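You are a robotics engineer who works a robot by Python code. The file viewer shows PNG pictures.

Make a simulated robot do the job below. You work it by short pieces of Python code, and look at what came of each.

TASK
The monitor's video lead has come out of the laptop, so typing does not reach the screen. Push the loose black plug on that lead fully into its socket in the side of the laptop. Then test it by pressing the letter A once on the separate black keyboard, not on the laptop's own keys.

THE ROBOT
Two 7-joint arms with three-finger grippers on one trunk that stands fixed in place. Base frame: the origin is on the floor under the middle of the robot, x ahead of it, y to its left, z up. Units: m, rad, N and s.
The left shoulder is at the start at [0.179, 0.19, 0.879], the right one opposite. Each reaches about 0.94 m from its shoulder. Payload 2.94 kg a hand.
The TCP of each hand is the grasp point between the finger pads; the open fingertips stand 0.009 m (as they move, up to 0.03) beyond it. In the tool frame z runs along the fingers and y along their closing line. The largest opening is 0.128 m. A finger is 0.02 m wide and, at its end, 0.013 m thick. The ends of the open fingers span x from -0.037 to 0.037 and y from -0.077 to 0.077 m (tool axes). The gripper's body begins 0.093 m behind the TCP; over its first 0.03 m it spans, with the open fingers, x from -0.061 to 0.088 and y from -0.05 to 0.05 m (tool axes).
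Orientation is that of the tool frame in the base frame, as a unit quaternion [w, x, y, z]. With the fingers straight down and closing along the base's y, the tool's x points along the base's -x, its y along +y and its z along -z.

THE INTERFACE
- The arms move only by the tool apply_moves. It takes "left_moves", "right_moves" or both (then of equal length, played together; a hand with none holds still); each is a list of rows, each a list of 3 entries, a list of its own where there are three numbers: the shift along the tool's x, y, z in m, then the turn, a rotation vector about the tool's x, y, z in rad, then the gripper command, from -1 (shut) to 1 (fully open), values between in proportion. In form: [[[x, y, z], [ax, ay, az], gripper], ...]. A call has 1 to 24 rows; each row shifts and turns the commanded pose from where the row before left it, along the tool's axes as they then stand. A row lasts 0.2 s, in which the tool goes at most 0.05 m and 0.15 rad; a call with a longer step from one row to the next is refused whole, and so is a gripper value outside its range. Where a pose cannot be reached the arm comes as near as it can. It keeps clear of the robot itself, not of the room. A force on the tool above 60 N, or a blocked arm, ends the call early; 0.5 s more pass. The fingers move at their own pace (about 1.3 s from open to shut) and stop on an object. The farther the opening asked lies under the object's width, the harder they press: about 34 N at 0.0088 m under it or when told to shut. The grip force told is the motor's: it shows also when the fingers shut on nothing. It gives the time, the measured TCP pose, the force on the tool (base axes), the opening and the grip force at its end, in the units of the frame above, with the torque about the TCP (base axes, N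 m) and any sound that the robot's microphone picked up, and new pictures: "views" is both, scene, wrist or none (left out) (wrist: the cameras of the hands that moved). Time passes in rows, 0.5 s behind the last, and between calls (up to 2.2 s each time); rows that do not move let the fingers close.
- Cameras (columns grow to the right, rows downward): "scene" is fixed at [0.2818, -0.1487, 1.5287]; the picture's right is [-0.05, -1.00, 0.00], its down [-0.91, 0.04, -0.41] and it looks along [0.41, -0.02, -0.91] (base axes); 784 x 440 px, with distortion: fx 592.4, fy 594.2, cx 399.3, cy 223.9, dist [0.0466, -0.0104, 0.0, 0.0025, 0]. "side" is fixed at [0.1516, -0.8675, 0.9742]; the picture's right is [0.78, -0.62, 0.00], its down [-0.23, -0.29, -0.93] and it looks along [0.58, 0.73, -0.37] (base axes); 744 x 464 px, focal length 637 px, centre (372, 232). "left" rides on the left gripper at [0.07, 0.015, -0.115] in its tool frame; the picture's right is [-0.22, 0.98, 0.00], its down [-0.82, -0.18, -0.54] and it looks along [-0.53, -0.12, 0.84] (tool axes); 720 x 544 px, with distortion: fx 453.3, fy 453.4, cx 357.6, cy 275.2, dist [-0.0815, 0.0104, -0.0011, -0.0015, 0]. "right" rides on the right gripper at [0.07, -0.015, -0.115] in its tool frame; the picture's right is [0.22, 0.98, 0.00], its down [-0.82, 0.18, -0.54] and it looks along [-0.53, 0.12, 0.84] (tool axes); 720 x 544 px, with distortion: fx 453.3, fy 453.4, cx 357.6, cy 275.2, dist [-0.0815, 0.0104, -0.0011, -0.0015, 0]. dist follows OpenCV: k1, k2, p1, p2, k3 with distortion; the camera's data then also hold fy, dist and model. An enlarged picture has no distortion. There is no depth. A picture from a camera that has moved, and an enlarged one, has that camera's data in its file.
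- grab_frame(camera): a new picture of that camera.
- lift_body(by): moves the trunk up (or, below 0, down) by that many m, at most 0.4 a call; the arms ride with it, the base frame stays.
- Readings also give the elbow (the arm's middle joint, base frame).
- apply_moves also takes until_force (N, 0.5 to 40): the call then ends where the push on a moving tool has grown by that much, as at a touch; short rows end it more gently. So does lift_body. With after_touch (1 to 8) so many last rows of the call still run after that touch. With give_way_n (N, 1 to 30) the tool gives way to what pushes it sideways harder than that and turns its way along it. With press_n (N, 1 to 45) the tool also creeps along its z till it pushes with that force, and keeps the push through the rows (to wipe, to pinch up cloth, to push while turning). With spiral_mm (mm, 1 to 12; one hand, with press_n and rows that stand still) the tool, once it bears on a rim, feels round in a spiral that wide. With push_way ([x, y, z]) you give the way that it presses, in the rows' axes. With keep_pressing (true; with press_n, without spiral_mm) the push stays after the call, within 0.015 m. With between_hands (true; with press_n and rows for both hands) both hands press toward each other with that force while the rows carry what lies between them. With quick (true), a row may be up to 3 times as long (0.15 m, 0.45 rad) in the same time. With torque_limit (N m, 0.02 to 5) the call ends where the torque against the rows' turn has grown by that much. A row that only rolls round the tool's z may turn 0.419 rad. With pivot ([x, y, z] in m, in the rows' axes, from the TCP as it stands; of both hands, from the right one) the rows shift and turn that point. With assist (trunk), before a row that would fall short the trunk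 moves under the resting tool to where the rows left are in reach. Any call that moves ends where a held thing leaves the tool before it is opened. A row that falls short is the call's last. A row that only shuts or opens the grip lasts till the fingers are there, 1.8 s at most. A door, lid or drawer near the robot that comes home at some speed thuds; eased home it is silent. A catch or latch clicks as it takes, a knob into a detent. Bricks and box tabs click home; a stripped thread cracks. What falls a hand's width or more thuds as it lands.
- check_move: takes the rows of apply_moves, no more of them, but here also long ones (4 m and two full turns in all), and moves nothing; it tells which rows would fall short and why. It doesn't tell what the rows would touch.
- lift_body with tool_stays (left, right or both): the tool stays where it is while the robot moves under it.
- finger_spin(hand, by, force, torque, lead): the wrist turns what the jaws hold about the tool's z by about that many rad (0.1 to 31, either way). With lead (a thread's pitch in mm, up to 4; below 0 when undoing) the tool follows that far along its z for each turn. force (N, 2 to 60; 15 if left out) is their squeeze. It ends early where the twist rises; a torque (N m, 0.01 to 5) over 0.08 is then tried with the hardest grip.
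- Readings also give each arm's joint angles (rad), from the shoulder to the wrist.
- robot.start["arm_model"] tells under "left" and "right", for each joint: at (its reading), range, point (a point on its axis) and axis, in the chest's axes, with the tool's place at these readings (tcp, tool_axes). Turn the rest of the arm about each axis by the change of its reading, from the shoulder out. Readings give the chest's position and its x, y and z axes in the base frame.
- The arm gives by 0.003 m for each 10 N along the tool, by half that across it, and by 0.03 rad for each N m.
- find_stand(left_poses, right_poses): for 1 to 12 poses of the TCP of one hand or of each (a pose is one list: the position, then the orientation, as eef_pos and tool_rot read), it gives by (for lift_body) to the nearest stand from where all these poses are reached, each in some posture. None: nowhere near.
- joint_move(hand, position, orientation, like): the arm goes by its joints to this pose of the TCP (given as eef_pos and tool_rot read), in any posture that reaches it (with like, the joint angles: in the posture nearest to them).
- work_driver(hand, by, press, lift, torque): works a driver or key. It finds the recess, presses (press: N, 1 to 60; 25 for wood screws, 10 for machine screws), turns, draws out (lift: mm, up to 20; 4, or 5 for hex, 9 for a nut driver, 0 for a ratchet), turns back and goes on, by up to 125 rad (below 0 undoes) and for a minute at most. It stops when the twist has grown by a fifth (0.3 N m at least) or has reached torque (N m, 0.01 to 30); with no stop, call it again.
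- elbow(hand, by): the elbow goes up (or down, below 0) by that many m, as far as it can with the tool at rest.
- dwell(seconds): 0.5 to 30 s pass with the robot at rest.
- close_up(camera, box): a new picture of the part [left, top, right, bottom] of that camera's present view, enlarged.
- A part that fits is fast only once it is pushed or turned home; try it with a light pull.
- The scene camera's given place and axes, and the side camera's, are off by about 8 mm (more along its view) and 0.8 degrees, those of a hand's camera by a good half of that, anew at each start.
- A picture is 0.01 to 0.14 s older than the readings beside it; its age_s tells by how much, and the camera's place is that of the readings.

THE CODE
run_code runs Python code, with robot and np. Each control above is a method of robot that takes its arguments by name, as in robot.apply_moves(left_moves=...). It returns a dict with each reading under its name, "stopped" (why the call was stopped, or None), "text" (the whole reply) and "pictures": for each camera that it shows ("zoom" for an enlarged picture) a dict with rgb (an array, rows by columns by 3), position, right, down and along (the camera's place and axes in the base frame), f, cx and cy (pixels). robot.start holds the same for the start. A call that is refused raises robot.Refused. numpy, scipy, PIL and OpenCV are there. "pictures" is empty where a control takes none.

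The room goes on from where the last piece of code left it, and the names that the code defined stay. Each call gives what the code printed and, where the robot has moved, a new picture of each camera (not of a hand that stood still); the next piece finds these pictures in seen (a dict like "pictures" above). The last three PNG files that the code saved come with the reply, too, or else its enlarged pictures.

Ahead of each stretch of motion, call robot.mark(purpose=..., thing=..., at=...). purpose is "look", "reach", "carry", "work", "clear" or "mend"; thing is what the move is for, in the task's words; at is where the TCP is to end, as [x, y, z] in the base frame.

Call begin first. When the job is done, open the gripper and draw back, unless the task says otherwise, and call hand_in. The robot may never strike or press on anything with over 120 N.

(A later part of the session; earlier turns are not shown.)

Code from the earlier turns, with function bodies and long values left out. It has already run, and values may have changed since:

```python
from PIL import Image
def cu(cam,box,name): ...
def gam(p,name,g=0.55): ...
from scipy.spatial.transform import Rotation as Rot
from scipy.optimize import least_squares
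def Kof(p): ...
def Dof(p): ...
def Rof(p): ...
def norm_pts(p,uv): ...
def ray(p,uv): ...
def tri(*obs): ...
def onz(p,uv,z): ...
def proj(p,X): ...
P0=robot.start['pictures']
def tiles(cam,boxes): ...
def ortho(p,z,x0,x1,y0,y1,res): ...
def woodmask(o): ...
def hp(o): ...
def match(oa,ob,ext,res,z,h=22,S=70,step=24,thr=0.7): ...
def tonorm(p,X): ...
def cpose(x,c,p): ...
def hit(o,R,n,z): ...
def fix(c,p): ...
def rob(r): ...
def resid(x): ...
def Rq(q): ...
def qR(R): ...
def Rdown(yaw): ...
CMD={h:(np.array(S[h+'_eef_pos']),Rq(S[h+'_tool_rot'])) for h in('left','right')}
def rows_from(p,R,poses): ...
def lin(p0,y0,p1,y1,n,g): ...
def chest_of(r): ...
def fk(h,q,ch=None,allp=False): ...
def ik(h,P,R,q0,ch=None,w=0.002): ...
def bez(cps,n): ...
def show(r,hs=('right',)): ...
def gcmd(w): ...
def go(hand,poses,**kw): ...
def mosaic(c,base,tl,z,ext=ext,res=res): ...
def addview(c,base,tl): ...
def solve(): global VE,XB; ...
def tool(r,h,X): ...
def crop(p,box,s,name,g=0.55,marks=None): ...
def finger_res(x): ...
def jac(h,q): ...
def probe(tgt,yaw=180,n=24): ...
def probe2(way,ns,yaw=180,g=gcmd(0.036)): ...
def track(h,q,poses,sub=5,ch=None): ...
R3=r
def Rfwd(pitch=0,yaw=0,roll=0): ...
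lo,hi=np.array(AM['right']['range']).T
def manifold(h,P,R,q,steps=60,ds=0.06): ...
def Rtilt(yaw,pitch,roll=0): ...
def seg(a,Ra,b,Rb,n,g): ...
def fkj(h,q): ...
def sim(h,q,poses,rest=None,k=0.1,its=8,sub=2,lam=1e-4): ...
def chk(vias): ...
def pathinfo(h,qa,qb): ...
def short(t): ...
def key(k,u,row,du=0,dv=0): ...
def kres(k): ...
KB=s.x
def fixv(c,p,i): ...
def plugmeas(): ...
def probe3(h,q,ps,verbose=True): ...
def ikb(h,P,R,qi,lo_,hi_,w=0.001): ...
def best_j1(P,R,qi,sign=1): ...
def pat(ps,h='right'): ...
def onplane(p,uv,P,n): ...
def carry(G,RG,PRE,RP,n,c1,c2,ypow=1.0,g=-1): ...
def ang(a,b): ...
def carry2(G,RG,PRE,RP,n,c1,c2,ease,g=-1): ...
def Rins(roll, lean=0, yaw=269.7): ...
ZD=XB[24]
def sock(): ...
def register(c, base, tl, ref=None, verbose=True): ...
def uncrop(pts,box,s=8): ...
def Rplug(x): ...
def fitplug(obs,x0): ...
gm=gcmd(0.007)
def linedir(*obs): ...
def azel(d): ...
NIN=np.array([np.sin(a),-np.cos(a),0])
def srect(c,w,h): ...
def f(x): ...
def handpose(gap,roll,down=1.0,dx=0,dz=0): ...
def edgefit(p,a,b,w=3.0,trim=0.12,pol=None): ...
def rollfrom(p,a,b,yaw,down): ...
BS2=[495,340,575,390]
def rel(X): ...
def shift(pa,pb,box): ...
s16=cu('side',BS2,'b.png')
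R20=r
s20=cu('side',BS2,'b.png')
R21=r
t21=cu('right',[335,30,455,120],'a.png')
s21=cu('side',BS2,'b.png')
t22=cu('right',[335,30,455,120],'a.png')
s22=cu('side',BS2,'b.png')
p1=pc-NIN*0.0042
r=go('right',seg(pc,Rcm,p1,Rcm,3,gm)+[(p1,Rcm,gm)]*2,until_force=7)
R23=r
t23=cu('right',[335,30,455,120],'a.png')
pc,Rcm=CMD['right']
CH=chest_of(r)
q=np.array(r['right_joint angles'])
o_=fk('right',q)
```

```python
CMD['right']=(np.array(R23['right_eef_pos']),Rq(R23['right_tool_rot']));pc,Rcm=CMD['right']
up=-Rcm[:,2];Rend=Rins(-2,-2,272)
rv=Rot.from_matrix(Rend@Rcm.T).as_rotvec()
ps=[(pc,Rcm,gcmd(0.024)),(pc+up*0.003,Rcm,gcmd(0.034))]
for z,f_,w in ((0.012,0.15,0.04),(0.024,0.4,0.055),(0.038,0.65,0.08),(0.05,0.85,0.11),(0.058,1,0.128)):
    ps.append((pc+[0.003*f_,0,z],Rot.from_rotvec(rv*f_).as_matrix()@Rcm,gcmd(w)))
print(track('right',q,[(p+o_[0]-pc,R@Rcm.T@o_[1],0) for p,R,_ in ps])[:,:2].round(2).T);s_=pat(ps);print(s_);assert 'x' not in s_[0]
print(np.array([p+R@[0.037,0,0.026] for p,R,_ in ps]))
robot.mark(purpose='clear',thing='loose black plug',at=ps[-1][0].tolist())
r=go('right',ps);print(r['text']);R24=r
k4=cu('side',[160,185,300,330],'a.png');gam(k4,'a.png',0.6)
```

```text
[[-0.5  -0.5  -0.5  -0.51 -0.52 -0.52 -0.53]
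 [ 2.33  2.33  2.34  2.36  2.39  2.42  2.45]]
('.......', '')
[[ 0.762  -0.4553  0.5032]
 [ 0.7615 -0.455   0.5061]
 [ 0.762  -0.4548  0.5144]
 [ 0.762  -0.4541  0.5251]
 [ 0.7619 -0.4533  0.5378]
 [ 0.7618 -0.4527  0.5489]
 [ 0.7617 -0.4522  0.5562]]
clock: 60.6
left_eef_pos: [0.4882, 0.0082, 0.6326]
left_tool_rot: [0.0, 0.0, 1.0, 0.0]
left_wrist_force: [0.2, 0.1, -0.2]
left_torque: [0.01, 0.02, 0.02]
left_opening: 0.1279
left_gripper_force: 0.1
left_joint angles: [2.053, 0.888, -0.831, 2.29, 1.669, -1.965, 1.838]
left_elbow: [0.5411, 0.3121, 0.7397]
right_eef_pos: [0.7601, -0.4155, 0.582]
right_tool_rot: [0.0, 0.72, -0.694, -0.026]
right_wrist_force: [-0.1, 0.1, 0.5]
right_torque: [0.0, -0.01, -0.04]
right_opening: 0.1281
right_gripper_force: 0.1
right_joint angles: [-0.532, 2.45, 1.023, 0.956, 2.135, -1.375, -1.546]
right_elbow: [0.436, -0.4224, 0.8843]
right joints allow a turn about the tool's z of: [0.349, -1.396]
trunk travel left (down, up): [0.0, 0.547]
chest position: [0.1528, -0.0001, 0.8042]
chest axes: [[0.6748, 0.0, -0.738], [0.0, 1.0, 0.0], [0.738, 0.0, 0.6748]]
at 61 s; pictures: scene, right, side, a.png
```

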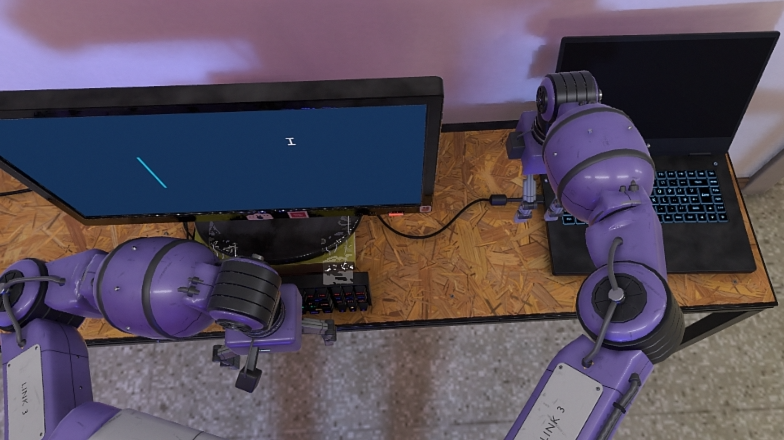

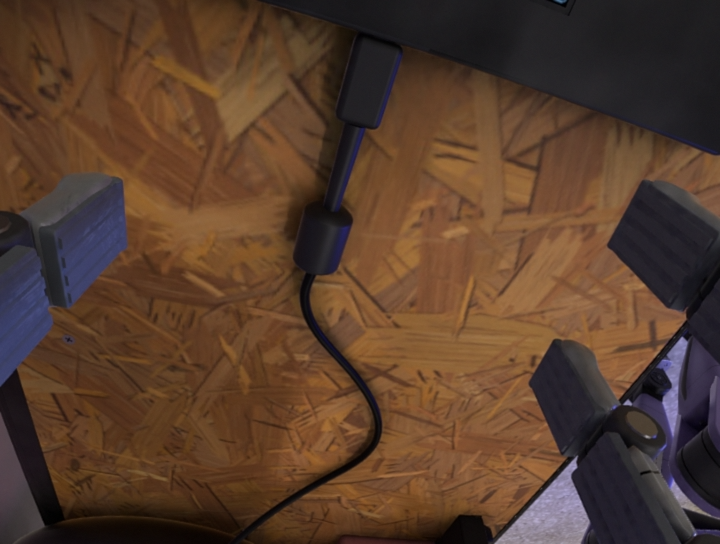

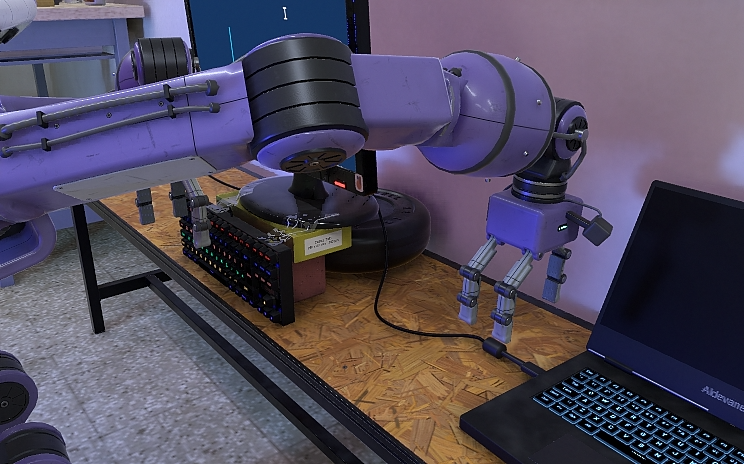

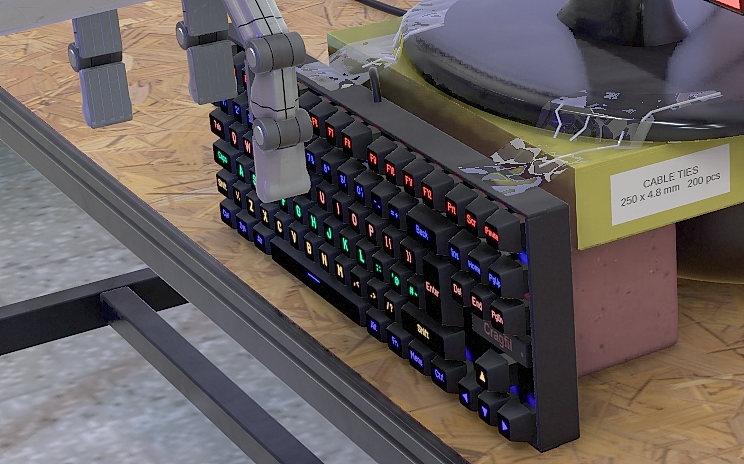

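```python
s=least_squares(kres,KB,x_scale=0.01);KB=s.x;Akey=key(KB,2.25,3);print('A',Akey,proj(fix('side',k4),Akey))
def handpts(w,ext_):
    P=[]
    for xc,sg in ((0,-1),(0.027,1),(-0.027,1)):
        xs=np.linspace(-.01,.01,9)+xc;ys=sg*(w/2+np.linspace(0,.013,6));zs=ext_-np.r_[0,.002,.004,.007,.01,.015,.02,.035,.07]
        for x in xs:
            for y in ys:
                for z in zs:
                    if (x in(xs[0],xs[-1]))+(y in(ys[0],ys[-1]))+(z==zs[0])>=2: P.append((x,y,z))
    B=[(x,y,z) for x in(-.061,.088) for y in(-.05,.05) for z in(-.093,-.16)]+[(.1,.035,-.11),(.1,-.005,-.11)]
    return np.array(P),np.array(B)
HP={'open':handpts(0.128,0.0045),'shut':handpts(0.0,0.023)}
def geom(R,mode):
    P,B=HP[mode];W=P@R.T;xm=W[:,0].max();deep=W[W[:,0]>xm-0.0045]
    c=(deep[:,1:].max(0)+deep[:,1:].min(0))/2;hw=(deep[:,1:].max(0)-deep[:,1:].min(0))/2
    t=Akey+np.r_[0.004-xm,-c];Wa=np.vstack([W,B@R.T])+t
    clr=np.maximum(0.525-Wa[:,0],Wa[:,2]-ZD).min()
    return t,hw.max(),clr,(B@R.T+t)[:,0].max()
CHS={0:chest_of(R24),0.095:chest_of(R3)}
th=np.radians(41.5);CHS[0.17]=(np.array([0.112,0,0.962]),np.array([[np.cos(th),0,np.sin(th)],[0,1,0],[-np.sin(th),0,np.cos(th)]]))
ql=np.array(R24['left_joint angles']);Rl=Rdown(180)
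cand=[]
for R in Rot.random(40000,random_state=1).as_matrix():
    if R[0,2]<0.3 or R[2,2]>0.1: continue
    for mode in HP:
        t,hw,clr,bx=geom(R,mode)
        if hw<0.0062 and clr>0.02 and bx<0.545:
            cand.append((np.linalg.norm(Rot.from_matrix(R@Rl.T).as_rotvec()),mode,R,t,hw,clr))
cand.sort(key=lambda c:c[0]);print(len(cand))
for dz,ch in CHS.items():
    sh=ch[0]+ch[1]@[0.02,0.19,0.0];n=0
    for c in cand:
        w=c[3]-0.238*c[2][:,2]-[0.03,0,0]
        if np.linalg.norm(w-sh)>0.345:
            print(dz,round(c[0],2),c[1],'z',c[2][:,2].round(2),'y',c[2][:,1].round(2),'wrist',w.round(2),round(c[4],4),round(c[5],3));n+=1
            if n>=6:break
```

```text
A [0.565  0.1817 0.5444] [[240.6483 169.5316]]
1083
0 1.32 open z [ 0.34  0.82 -0.46] y [0.51 0.25 0.82] wrist [ 0.39 -0.02  0.61] 0.0055 0.034
0 1.41 open z [ 0.48  0.79 -0.37] y [0.41 0.17 0.9 ] wrist [ 0.36 -0.    0.58] 0.006 0.034
0 1.42 open z [ 0.34  0.88 -0.32] y [0.45 0.15 0.88] wrist [ 0.39 -0.02  0.57] 0.0055 0.027
0 1.43 open z [ 0.36  0.88 -0.31] y [0.44 0.14 0.89] wrist [ 0.39 -0.02  0.57] 0.0055 0.026
0 1.46 open z [ 0.32  0.84 -0.43] y [0.67 0.12 0.74] wrist [ 0.38 -0.01  0.61] 0.0055 0.041
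0 1.47 open z [ 0.54  0.78 -0.31] y [0.35 0.12 0.93] wrist [0.35 0.01 0.56] 0.0059 0.026
0.095 1.1 open z [ 0.41  0.64 -0.65] y [0.45 0.47 0.76] wrist [0.38 0.01 0.65] 0.0062 0.034
0.095 1.13 open z [ 0.32  0.7  -0.64] y [0.52 0.43 0.74] wrist [0.39 0.   0.65] 0.0061 0.034
0.095 1.19 open z [ 0.47  0.6  -0.65] y [0.53 0.4  0.75] wrist [0.36 0.03 0.65] 0.0052 0.042
0.095 1.2 open z [ 0.3   0.68 -0.67] y [0.65 0.36 0.67] wrist [0.39 0.01 0.67] 0.0051 0.04
0.095 1.23 open z [ 0.43 -0.58 -0.69] y [-0.65  0.34 -0.68] wrist [0.38 0.34 0.66] 0.0052 0.03
0.095 1.24 open z [ 0.37  0.77 -0.53] y [0.47 0.33 0.82] wrist [ 0.38 -0.01  0.62] 0.0058 0.033
0.17 0.64 open z [ 0.33  0.15 -0.93] y [0.44 0.85 0.3 ] wrist [0.39 0.1  0.74] 0.0058 0.028
0.17 0.71 open z [ 0.3   0.19 -0.93] y [0.52 0.79 0.33] wrist [0.4  0.1  0.74] 0.006 0.033
0.17 0.77 open z [ 0.45  0.26 -0.85] y [0.41 0.79 0.46] wrist [0.37 0.08 0.71] 0.0055 0.026
0.17 0.78 open z [ 0.33  0.2  -0.92] y [0.56 0.74 0.36] wrist [0.39 0.1  0.73] 0.006 0.033
0.17 0.8 open z [ 0.49  0.2  -0.85] y [0.43 0.79 0.44] wrist [0.36 0.1  0.7 ] 0.0056 0.022
0.17 0.84 open z [ 0.35  0.26 -0.9 ] y [0.57 0.7  0.43] wrist [0.38 0.09 0.72] 0.0062 0.035
at 61 s; pictures: none, as the robot has not moved
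```

```python
pl=np.array([0.4879,0.0097,0.6344])
def raise_sim(h,q,dz):
    global CH
    CH=CHS[0];P,R=fk(h,q);ca,cb=CHS[0],CHS[dz]
    for t in np.linspace(0.1,1,10):
        M=ca[1]+(cb[1]-ca[1])*t;u,_,vt=np.linalg.svd(M);CH=(ca[0]+(cb[0]-ca[0])*t,u@vt);q=track(h,q,[(P+[0,0,dz*t],R,0)],1)[-1]
    return q
best={}
for dz in CHS:
    qr_=raise_sim('right',np.array(R24['right_joint angles']),dz);q1=raise_sim('left',ql,dz);print(dz,'right',qr_.round(2),'left',q1.round(2))
    sh=CH[0]+CH[1]@[0.02,0.19,0.0];out=[]
    for c in [c for c in cand if c[2][0,2]>0.42 and np.linalg.norm(c[3]-0.238*c[2][:,2]-[0.03,0,0]-sh)>0.33][:45]:
        pre=c[3]-[0.03,0,0];ps=seg(pl+[0,0,dz],Rl,pre,c[2],10,1);Q=track('left',q1,ps,1)
        err=max(np.linalg.norm(fkj('left',q)[0]-p[0]) for q,p in zip(Q,ps))
        m=np.minimum(Q-lo,hi-Q)
        out.append((err,m[1:].min(),m[-1].min(),c,Q[-1]))
    out=[o for o in out if o[0]<0.002];out.sort(key=lambda o:o[3][0]-min(o[1],0.1)*4);best[dz]=out
    for o in out[:6]: print('  ',round(o[3][0],2),o[3][1],'z',o[3][2][:,2].round(2),'y',o[3][2][:,1].round(2),'margin',round(o[1],2),round(o[2],2),'hw',round(o[3][4],4),'clr',round(o[3][5],3),o[4].round(2))
```

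```text
0 right [-0.53  2.45  1.02  0.96  2.13 -1.37 -1.55] left [ 2.05  0.89 -0.83  2.29  1.67 -1.97  1.84]
   1.62 open z [ 0.45 -0.83 -0.33] y [-0.64 -0.05 -0.77] margin 0.0 0.22 hw 0.0043 clr 0.03 [ 0.09  1.02  0.26  2.3   2.   -0.59  0.96]
   1.71 open z [ 0.44 -0.82 -0.38] y [-0.77 -0.12 -0.63] margin 0.0 0.15 hw 0.0062 clr 0.035 [ 0.06  1.07  0.29  2.36  1.91 -0.57  1.29]
   1.81 open z [ 0.5  -0.83 -0.25] y [-0.71 -0.22 -0.67] margin 0.0 0.2 hw 0.0048 clr 0.02 [ 0.09  0.92  0.24  2.32  2.01 -0.58  1.08]
   1.83 open z [ 0.5  -0.82 -0.29] y [-0.76 -0.24 -0.61] margin 0.0 0.16 hw 0.0055 clr 0.023 [ 0.07  0.97  0.25  2.36  1.94 -0.54  1.25]
   1.83 shut z [ 0.54 -0.84 -0.02] y [-0.43 -0.26 -0.87] margin 0.0 0.22 hw 0.0058 clr 0.023 [ 0.2   0.69  0.41  2.29  2.13 -0.79  0.77]
0.095 right [-0.61  2.55  1.04  0.77  2.19 -1.43 -1.62] left [ 2.04  0.9  -0.83  2.22  1.68 -1.96  1.77]
   1.23 open z [ 0.43 -0.58 -0.69] y [-0.65  0.34 -0.68] margin 0.01 0.2 hw 0.0052 clr 0.03 [ 0.26  1.64 -0.24  2.31  0.8  -0.22  2.14]
   1.39 open z [ 0.45 -0.63 -0.63] y [-0.7   0.18 -0.69] margin 0.02 0.22 hw 0.005 clr 0.04 [ 0.22  1.55 -0.2   2.3   0.92 -0.17  2.09]
   1.39 open z [ 0.54 -0.64 -0.55] y [-0.58  0.19 -0.79] margin 0.0 0.26 hw 0.0041 clr 0.021 [ 0.2   1.43 -0.2   2.26  0.77 -0.12  2.01]
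0.17 right [-0.76  2.57  1.09  0.59  2.22 -1.47 -1.7 ] left [ 1.99  0.89 -0.85  2.17  1.65 -1.94  1.7 ]
   0.7 open z [ 0.43  0.11 -0.9 ] y [0.44 0.84 0.31] margin 0.08 0.15 hw 0.0057 clr 0.021 [ 1.45  1.13 -1.44  2.37  0.4  -1.56  1.19]
   0.75 open z [ 0.45  0.14 -0.88] y [0.46 0.81 0.36] margin 0.08 0.15 hw 0.0046 clr 0.022 [ 1.47  1.12 -1.48  2.37  0.35 -1.59  1.18]
   0.8 open z [ 0.49  0.2  -0.85] y [0.43 0.79 0.44] margin 0.09 0.18 hw 0.0056 clr 0.022 [ 1.51  1.06 -1.57  2.34  0.31 -1.68  1.23]
   0.77 open z [ 0.45  0.26 -0.85] y [0.41 0.79 0.46] margin 0.08 0.21 hw 0.0055 clr 0.026 [ 1.55  1.02 -1.57  2.31  0.4  -1.73  1.25]
   0.85 open z [ 0.45  0.12 -0.89] y [0.56 0.73 0.38] margin 0.06 0.13 hw 0.0059 clr 0.023 [ 1.44  1.16 -1.48  2.39  0.34 -1.55  1.04]
   0.88 open z [ 0.45  0.34 -0.82] y [0.47 0.69 0.55] margin 0.07 0.2 hw 0.005 clr 0.032 [ 1.6   0.98 -1.65  2.28  0.43 -1.81  1.18]
at 61 s; pictures: none, as the robot has not moved
```

```python
CH=CHS[0];pc,Rcm=CMD['right'];q=np.array(R24['right_joint angles']);o_=fk('right',q)
for d in ([0.05,0,0.0],[0.03,0,-0.08],[0,0,-0.2]):
    ps=seg(pc,Rcm,pc+d,Rcm,6,1);print(d,track('right',q,[(p+o_[0]-pc,o_[1],0) for p,R,_ in ps])[:,:2].round(2).T,*pat(ps))
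```

```text
[0.05, 0, 0.0] [[-0.55 -0.57 -0.6  -0.63 -0.67 -0.71]
 [ 2.48  2.52  2.55  2.57  2.57  2.57]] ....xx (row 5: joint 2 at its end (1 is at the shoulder); short by 0.009 m and 0.0 rad; no clear posture reaches the last pose from here;
[0.03, 0, -0.08] [[-0.57 -0.61 -0.65 -0.69 -0.73 -0.78]
 [ 2.47  2.5   2.53  2.56  2.57  2.57]] .....x (row 6: joint 2 at its end (1 is at the shoulder); short by 0.01 m and 0.0 rad; no clear posture reaches the last pose from here; 
[0, 0, -0.2] [[-0.6  -0.66 -0.73 -0.81 -0.89 -0.99]
 [ 2.46  2.48  2.51  2.55  2.57  2.57]] .....x (row 6: joint 1, 2 at its end (1 is at the shoulder); short by 0.029 m and 0.0 rad; the last pose is in reach with the trunk moved
at 61 s; pictures: scene, side
```

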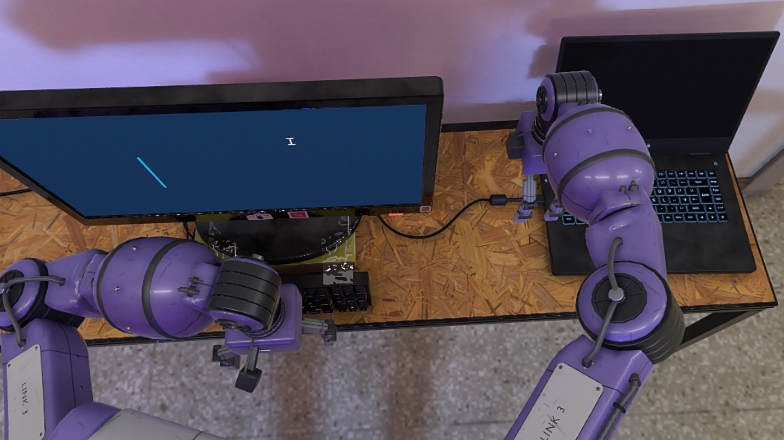

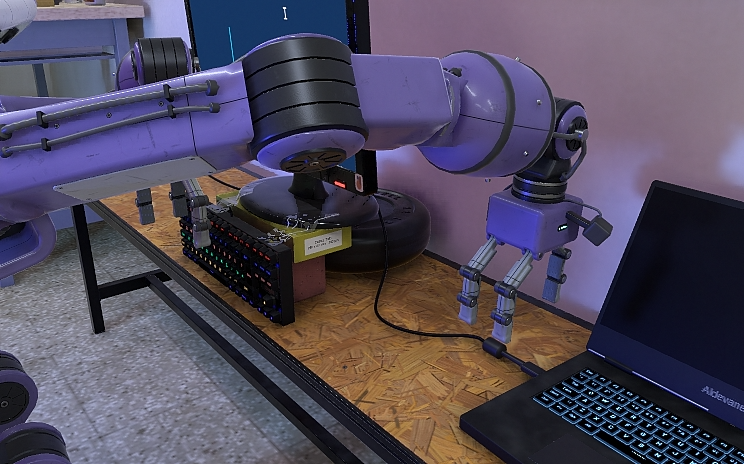

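```python
robot.mark(purpose='reach',thing='letter A on the separate black keyboard',at=[0.50,0.14,0.52])
r=robot.lift_body(by=0.18,tool_stays='left');print(r['text']);R25=r
```

```text
clock: 63.9
left_eef_pos: [0.4881, 0.0087, 0.6325]
left_tool_rot: [0.0, 0.0, 1.0, 0.0]
left_wrist_force: [-0.7, -0.2, 0.0]
left_torque: [0.05, 0.01, 0.02]
left_opening: 0.1279
left_gripper_force: 0.1
left_joint angles: [1.688, 0.874, -1.087, 2.121, 1.227, -1.698, 1.56]
left_elbow: [0.4545, 0.3432, 0.84]
right_eef_pos: [0.7508, -0.4157, 0.8086]
right_tool_rot: [-0.019, 0.72, -0.694, -0.002]
right_wrist_force: [-0.8, -0.6, -1.1]
right_torque: [0.01, 0.03, 0.03]
right_opening: 0.1281
right_gripper_force: 0.1
right_joint angles: [-0.749, 2.564, 1.288, 0.703, 2.025, -1.497, -1.618]
right_elbow: [0.4131, -0.3923, 1.0501]
trunk travel left (down, up): [-0.18, 0.367]
chest position: [0.1025, 0.0002, 0.9794]
chest axes: [[0.7573, 0.0, -0.6531], [0.0, 1.0, 0.0], [0.6531, 0.0, 0.7573]]
at 64 s; pictures: scene, right, side
```

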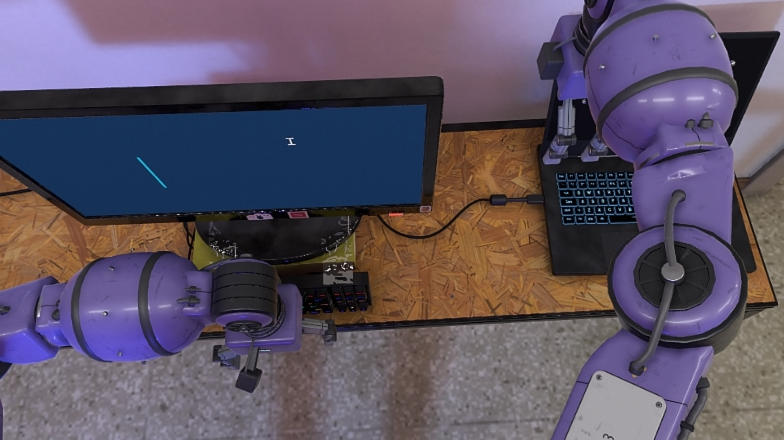

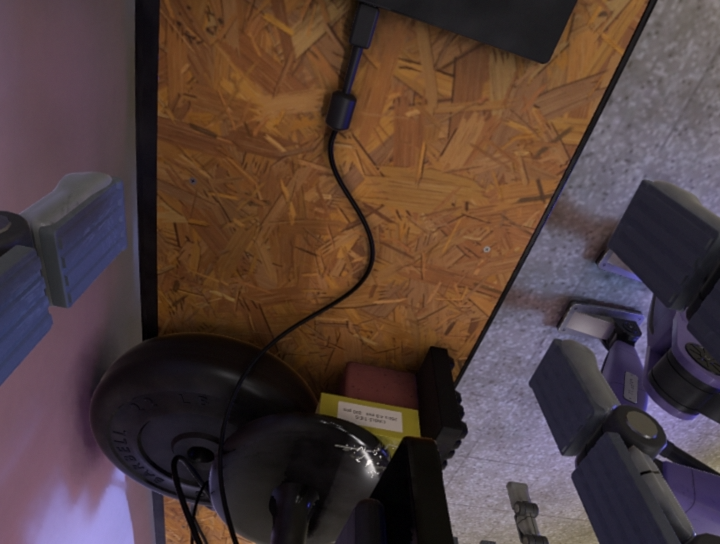

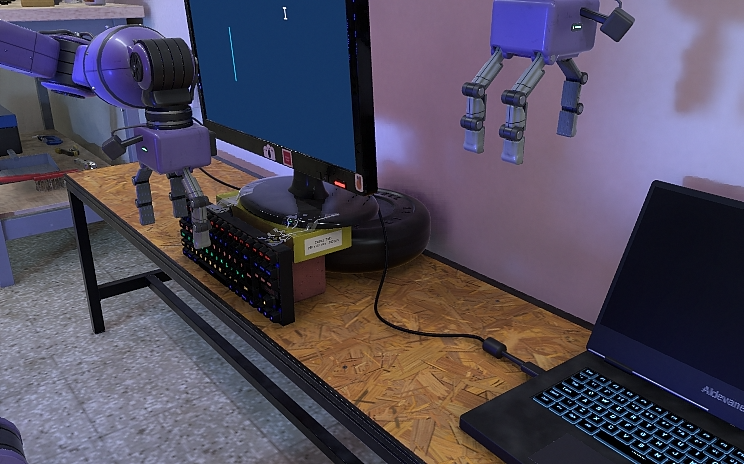

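```python
CH=chest_of(R25);q1=np.array(R25['left_joint angles']);CMD['left']=(pl,Rl)
fs0=fix('scene',P0['scene']);print('desk edge',onz(fs0,(100,347),ZD),onz(fs0,(400,327),ZD))
OPT=[]
for row in ((-0.76,0.45,0.47),(-0.70,0.5,0.51),(-0.64,0.54,0.54)):
    v=np.array(row)/np.linalg.norm(row);R0_=Rot.align_vectors([[1,0,0]],[Rl@v])[0].as_matrix()@Rl
    for a in (15,25,35):
        R=Rot.from_euler('x',a,degrees=True).as_matrix()@R0_;t,hw,clr,bx=geom(R,'open');pre=t-[0.028,0,0]
        ps=seg(pl,Rl,pre,R,9,1)+seg(pre,R,t,R,2,1);Q=track('left',q1,ps,1);m=np.minimum(Q-lo,hi-Q)
        xmax=max((HP['open'][0]@Rk.T+p)[:,0].max() for p,Rk,_ in ps[:9])
        OPT.append((R,t));print(len(OPT)-1,row,a,'z',R[:,2].round(2),'hw',round(hw,4),'clr',round(clr,3),'marg',m.min().round(2),'xmax',round(xmax,3),Q[-1].round(2),pat(ps,'left')[0])
```

```text
desk edge [0.53   0.3502 0.4937] [ 0.5332 -0.1722  0.4937]
0 (-0.76, 0.45, 0.47) 15 z [ 0.47  0.11 -0.88] hw 0.0046 clr 0.02 marg 0.2 xmax 0.541 [ 1.51  1.12 -1.51  2.25  0.36 -1.45  1.17] ...........
1 (-0.76, 0.45, 0.47) 25 z [ 0.47  0.26 -0.84] hw 0.0048 clr 0.026 marg 0.25 xmax 0.541 [ 1.59  1.02 -1.61  2.19  0.4  -1.62  1.17] ...........
2 (-0.76, 0.45, 0.47) 35 z [ 0.47  0.4  -0.79] hw 0.0051 clr 0.033 marg 0.19 xmax 0.542 [ 1.65  0.92 -1.71  2.11  0.45 -1.76  1.17] ...........
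3 (-0.7, 0.5, 0.51) 15 z [ 0.51  0.07 -0.86] hw 0.0046 clr 0.018 marg 0.18 xmax 0.542 [ 1.49  1.15 -1.54  2.27  0.27 -1.4   1.13] ...........
4 (-0.7, 0.5, 0.51) 25 z [ 0.51  0.22 -0.83] hw 0.0048 clr 0.025 marg 0.23 xmax 0.542 [ 1.57  1.05 -1.64  2.22  0.32 -1.58  1.12] ...........
5 (-0.7, 0.5, 0.51) 35 z [ 0.51  0.36 -0.78] hw 0.0051 clr 0.033 marg 0.22 xmax 0.543 [ 1.64  0.95 -1.74  2.15  0.37 -1.72  1.11] ...........
6 (-0.64, 0.54, 0.54) 15 z [ 0.54  0.04 -0.84] hw 0.0046 clr 0.016 marg 0.17 xmax 0.542 [ 1.47  1.18 -1.57  2.28  0.19 -1.36  1.1 ] ...........
7 (-0.64, 0.54, 0.54) 25 z [ 0.54  0.18 -0.82] hw 0.0049 clr 0.024 marg 0.21 xmax 0.543 [ 1.56  1.08 -1.67  2.24  0.24 -1.53  1.08] ...........
8 (-0.64, 0.54, 0.54) 35 z [ 0.54  0.32 -0.78] hw 0.0051 clr 0.033 marg 0.25 xmax 0.544 [ 1.63  0.99 -1.76  2.18  0.3  -1.69  1.06] ...........
at 64 s; pictures: scene, side
```

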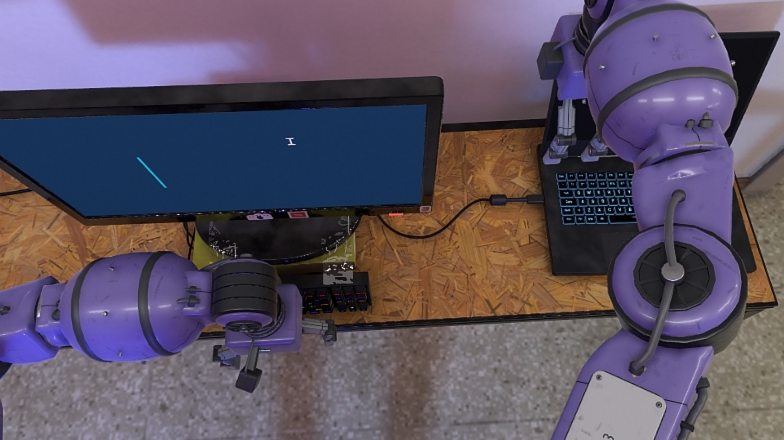

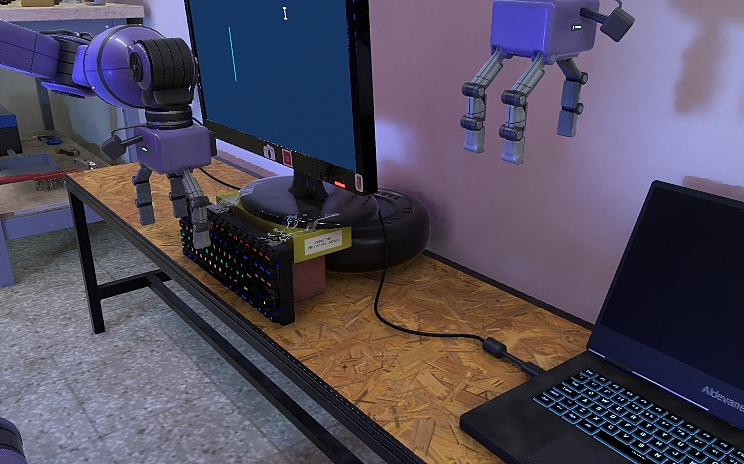

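```python
RK,TK=OPT[4];pre=TK-[0.024,0,0]
ps=seg(pl,Rl,pre,RK,7,1);s_=pat(ps,'left');print(s_,pre);assert 'x' not in s_[0]
robot.mark(purpose='reach',thing='letter A on the separate black keyboard',at=pre.tolist())
r=go('left',ps);print(r['text']);R26=r;P26=dict(seen)
fl=fix('left',seen['left']);u=proj(fl,Akey)[0];print(u)
l26=cu('left',[int(u[0]-100),int(u[1]-80),int(u[0]+120),int(u[1]+85)],'a.png');gam(l26,'a.png',0.55)
k26=cu('side',[140,200,240,265],'b.png');gam(k26,'b.png',0.55)
```

```text
('.......', '') [0.4784 0.1519 0.4997]
clock: 65.7
left_eef_pos: [0.4791, 0.1514, 0.4994]
left_tool_rot: [0.212, 0.326, 0.899, 0.2]
left_wrist_force: [0.5, 0.1, 0.3]
left_torque: [0.01, -0.01, -0.03]
left_opening: 0.1279
left_gripper_force: 0.0
left_joint angles: [1.538, 1.042, -1.649, 2.267, 0.276, -1.634, 1.143]
left_elbow: [0.4002, 0.4088, 0.8193]
right_eef_pos: [0.752, -0.4161, 0.8094]
right_tool_rot: [-0.019, 0.72, -0.694, -0.002]
right_wrist_force: [0.1, -0.3, 0.4]
right_torque: [0.02, -0.05, -0.01]
right_opening: 0.1281
right_gripper_force: 0.0
right_joint angles: [-0.747, 2.564, 1.288, 0.702, 2.025, -1.501, -1.618]
right_elbow: [0.4114, -0.3908, 1.049]
left joints allow a turn about the tool's z of: [0.175, -3.491]
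trunk travel left (down, up): [-0.18, 0.367]
chest position: [0.1033, 0.0006, 0.9778]
chest axes: [[0.7569, 0.0001, -0.6535], [0.0, 1.0, 0.0001], [0.6535, 0.0, 0.7569]]
[705.1597 241.3616]
Traceback (most recent call last):
  File "code102", line 6, in <module>
    l26=cu('left',[int(u[0]-100),int(u[1]-80),int(u[0]+120),int(u[1]+85)],'a.png');gam(l26,'a.png',0.55)
  File "code1", line 9, in cu
    r=robot.close_up(camera=cam,box=box)
Refused: 825 is not a number from 0 to 720
at 66 s; pictures: scene, left, side
```

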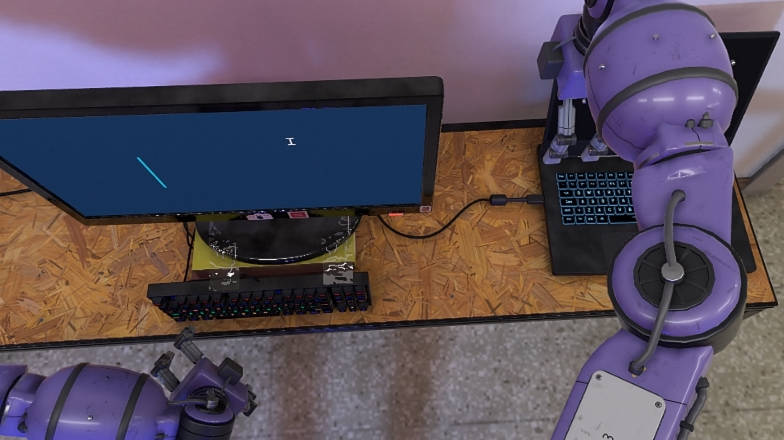

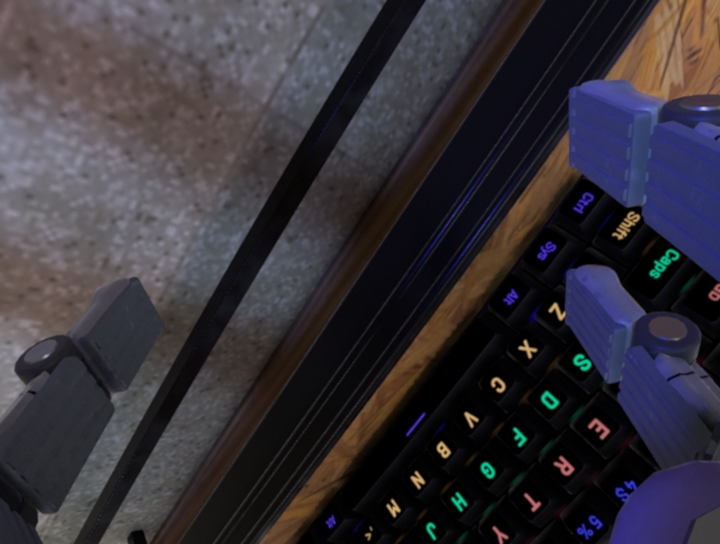

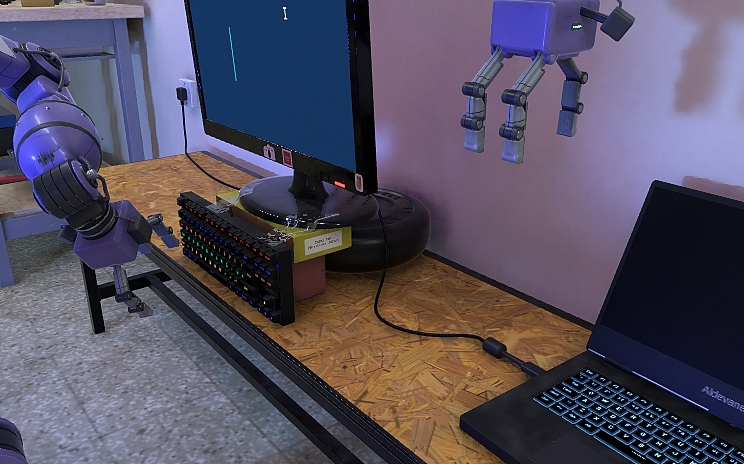

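```python
P26=dict(seen)
l26=cu('left',[480,180,720,450],'a.png')
k26=cu('side',[135,200,239,268],'b.png')
c26=cu('scene',[140,275,260,365],'c.png')
fl,fk_,fc=fix('left',l26),fix('side',k26),fix('scene',c26)
Rt=Rq(R26['left_tool_rot']);pt=np.array(R26['left_eef_pos'])
keys=[key(KB,*a) for a in((2.25,3),(3.25,3),(4.25,3),(0.875,3),(2.75,4),(3.75,4),(0.625,4),(4,2),(2,2))]
tipc=[pt+Rt@np.array(v) for v in((-.037,.077,.0045),(-.037,.064,.0045),(-.017,.064,.0045),(-.017,.077,.0045))];print(np.array(tipc))
for p,n in((fl,'a.png'),(fk_,'b.png'),(fc,'c.png')):
    H,W=p['rgb'].shape[:2];Image.fromarray(crop(p,[0,0,W,H],2,None,marks=proj(p,keys+tipc))).save(n)
```

```text
[[0.5458 0.182  0.5433]
 [0.5393 0.1728 0.5368]
 [0.5254 0.1862 0.5318]
 [0.5319 0.1954 0.5383]]
at 66 s; pictures: a.png, b.png, c.png
```

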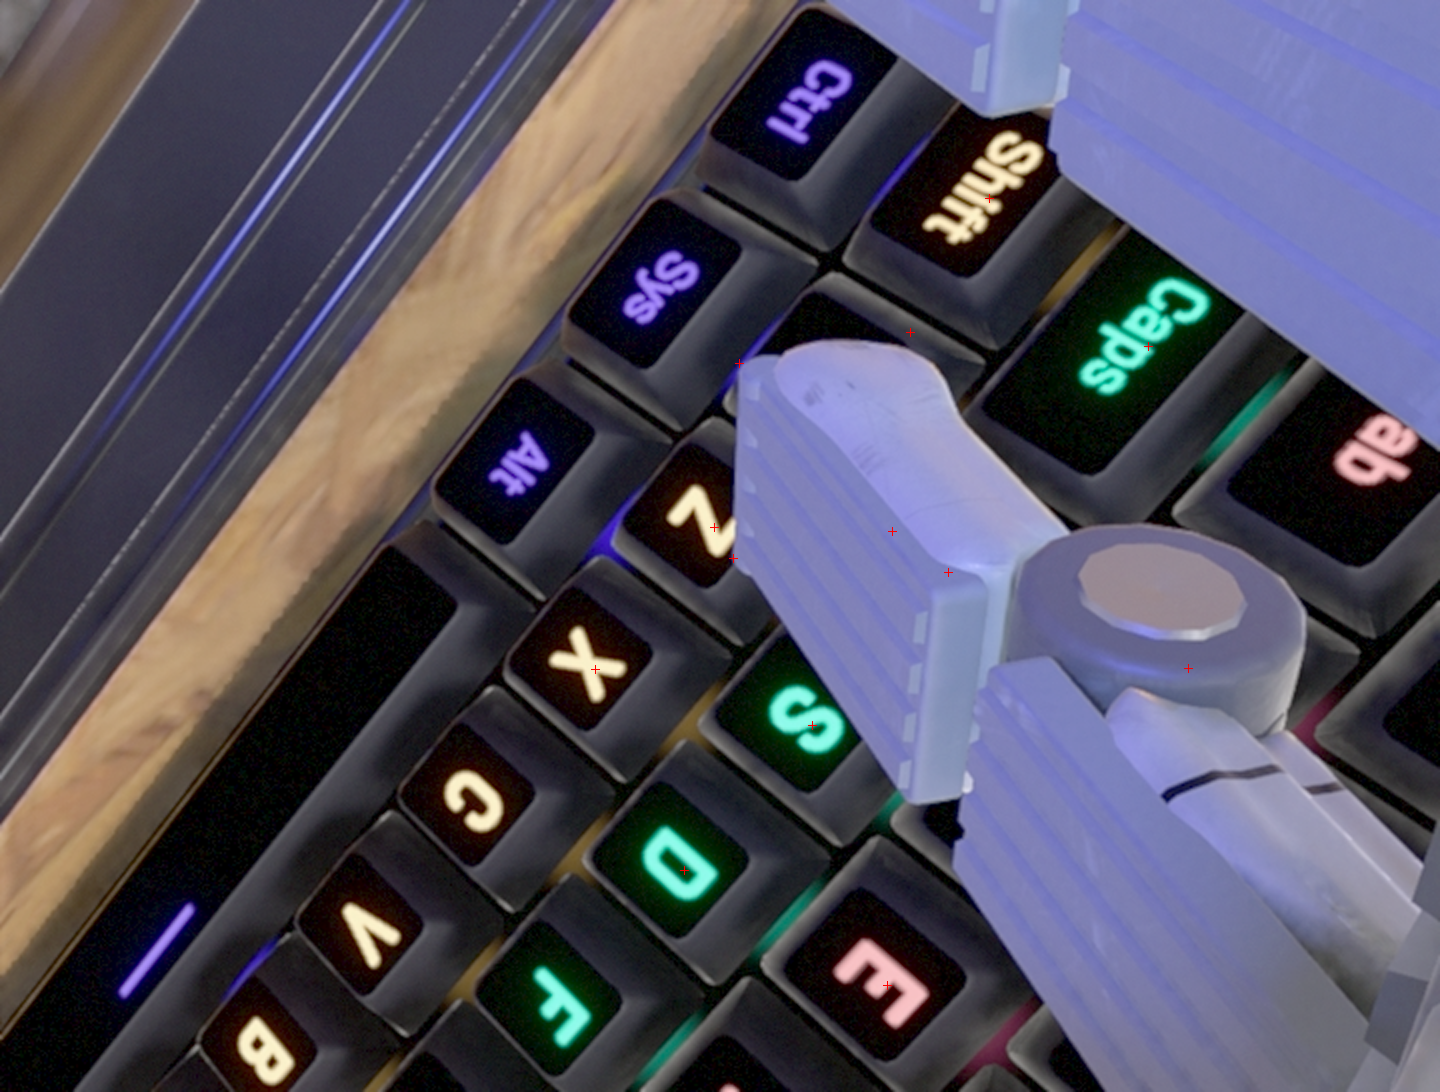

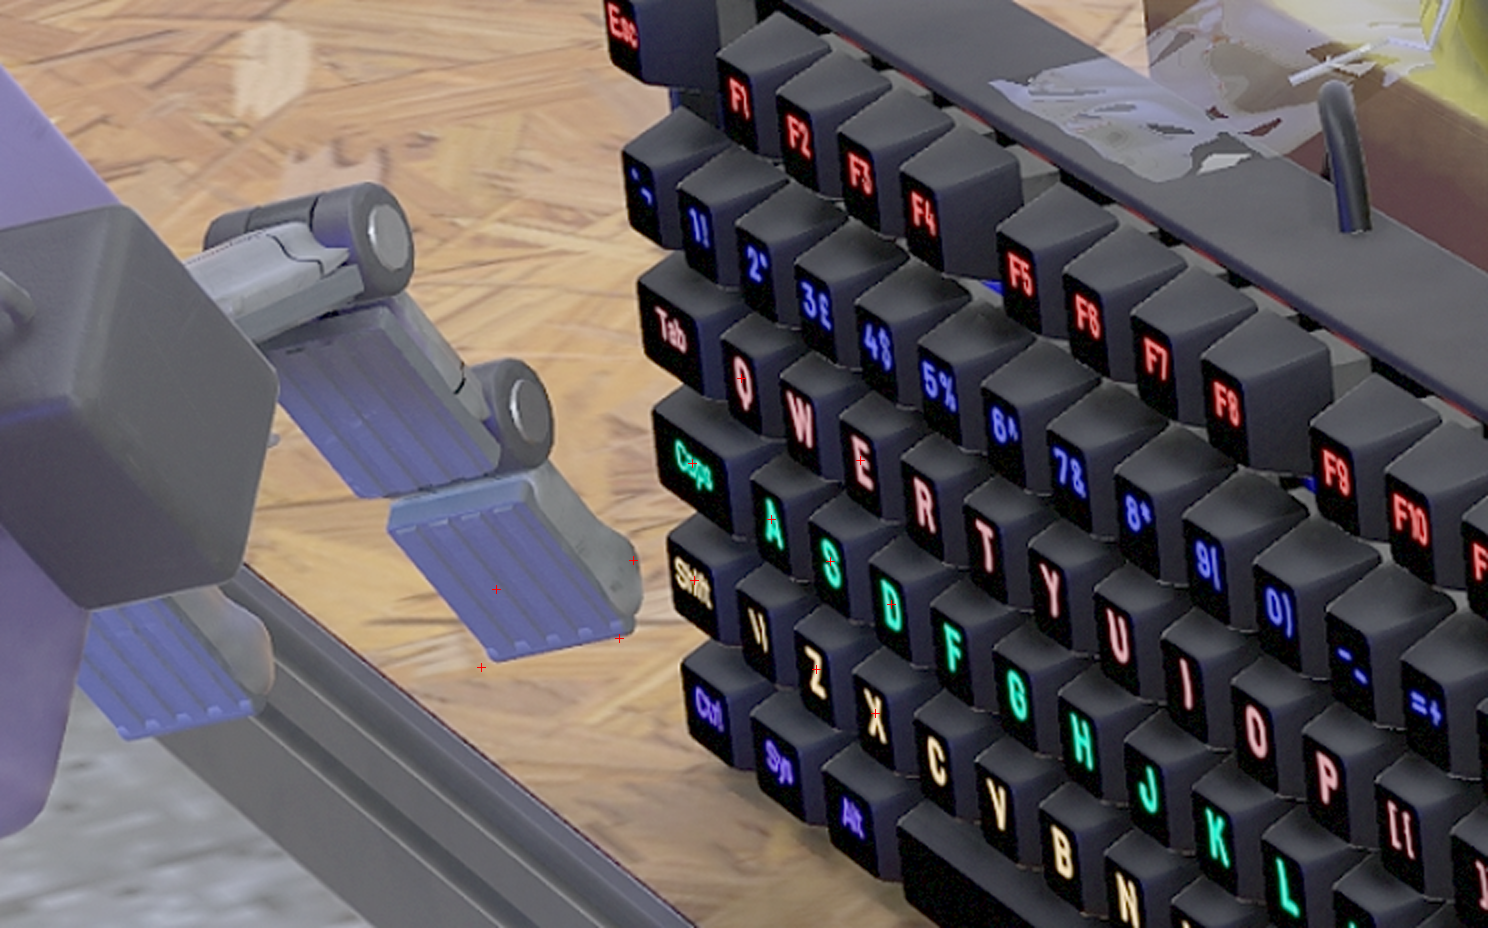

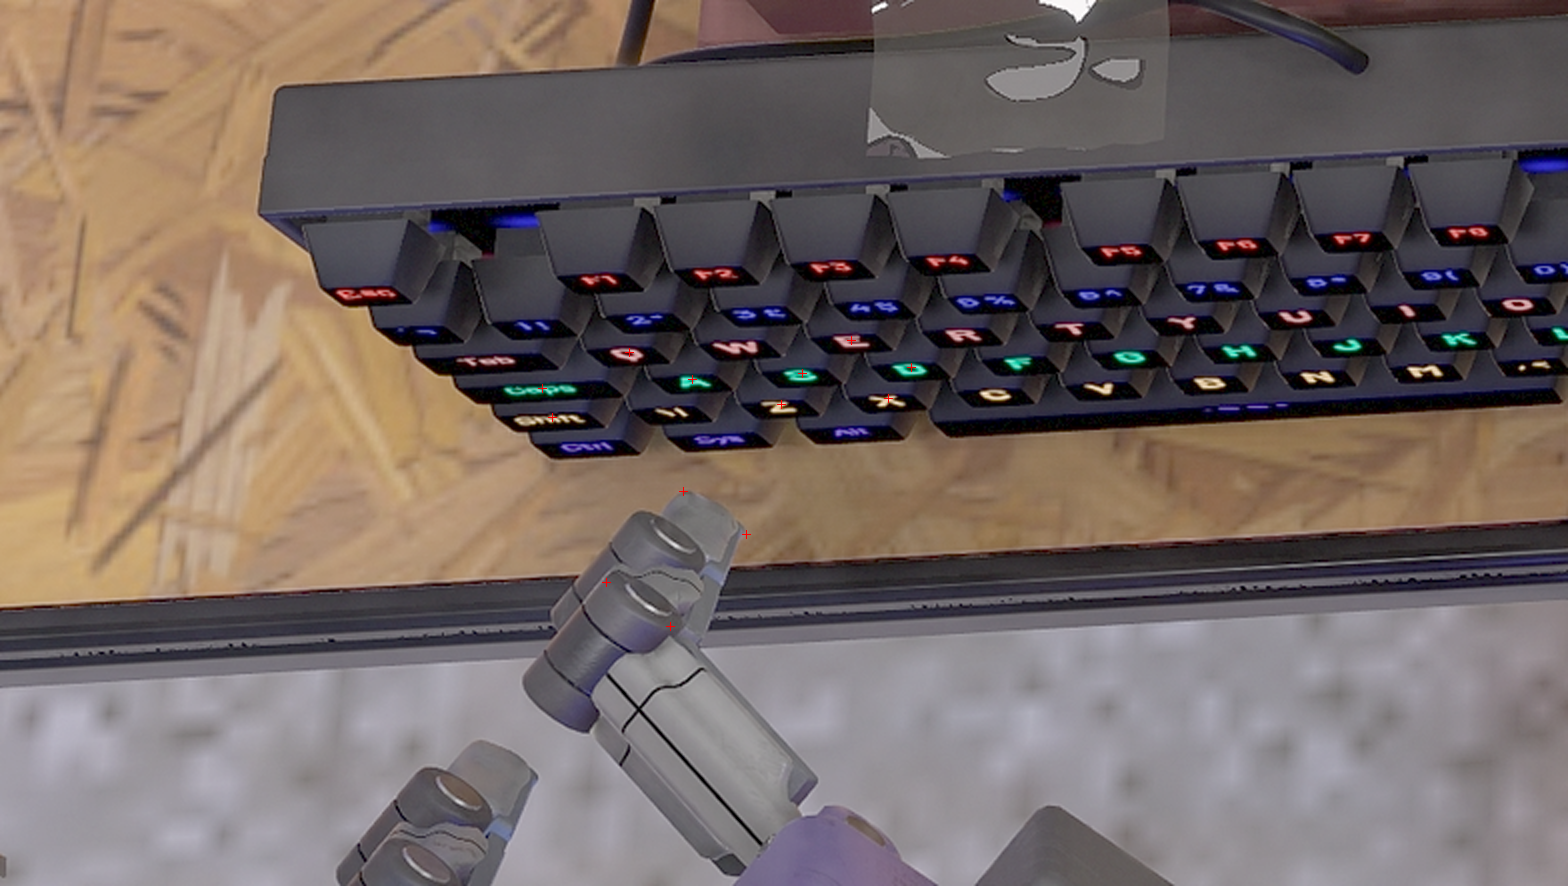

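```python
print(onz(fc,(345,245),0.544),onz(fc,(346,190.5),Akey[2]),tri((fc,(346,190.5)),(fk_,(386.5,262))))
print('pad corner',tri((fc,(372,265)),(fk_,(313,316)),(fl,(368,283))),'model',tipc[1])
print('bulge',tri((fc,(345,245)),(fk_,(320,284))))
pc,Rcm=CMD['left'];p1=pc+[0.0145,0.0008,0.0]
robot.mark(purpose='reach',thing='letter A on the separate black keyboard',at=p1.tolist())
ps=seg(pc,Rcm,p1,Rcm,2,1);print(pat(ps+seg(p1,Rcm,p1+[0.012,0,0],Rcm,1,1)+seg(p1,Rcm,p1-[0.02,0,0],Rcm,2,1),'left'))
r=go('left',ps);show(r,('left',));R27=r
k27=cu('side',[155,215,225,260],'b.png');gam(k27,'b.png')
c27=cu('scene',[155,295,225,340],'c.png');gam(c27,'c.png')
```

```text
[0.5456 0.1805 0.544 ] [0.5646 0.1816 0.5444] (array([0.5651, 0.1819, 0.5435]), [0.0002, 0.0002])
pad corner (array([0.54  , 0.1726, 0.5374]), [0.0004, 0.0003, 0.0002]) model [0.5393 0.1728 0.5368]
bulge (array([0.5462, 0.1811, 0.5422]), [0.0001, 0.0001])
('.....', '')
stopped: None t 66.5
left pos [0.4913, 0.1512, 0.4985] rot [0.21, 0.326, 0.9, 0.199] F [-0.1, -0.3, 0.7] T [0.04, 0.02, -0.02] open 0.1279 gf 0.0 
 q [1.564, 1.047, -1.653, 2.236, 0.304, -1.599, 1.134] elbow [0.4072, 0.4069, 0.8256]
at 66 s; pictures: scene, left, side, b.png, c.png
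```

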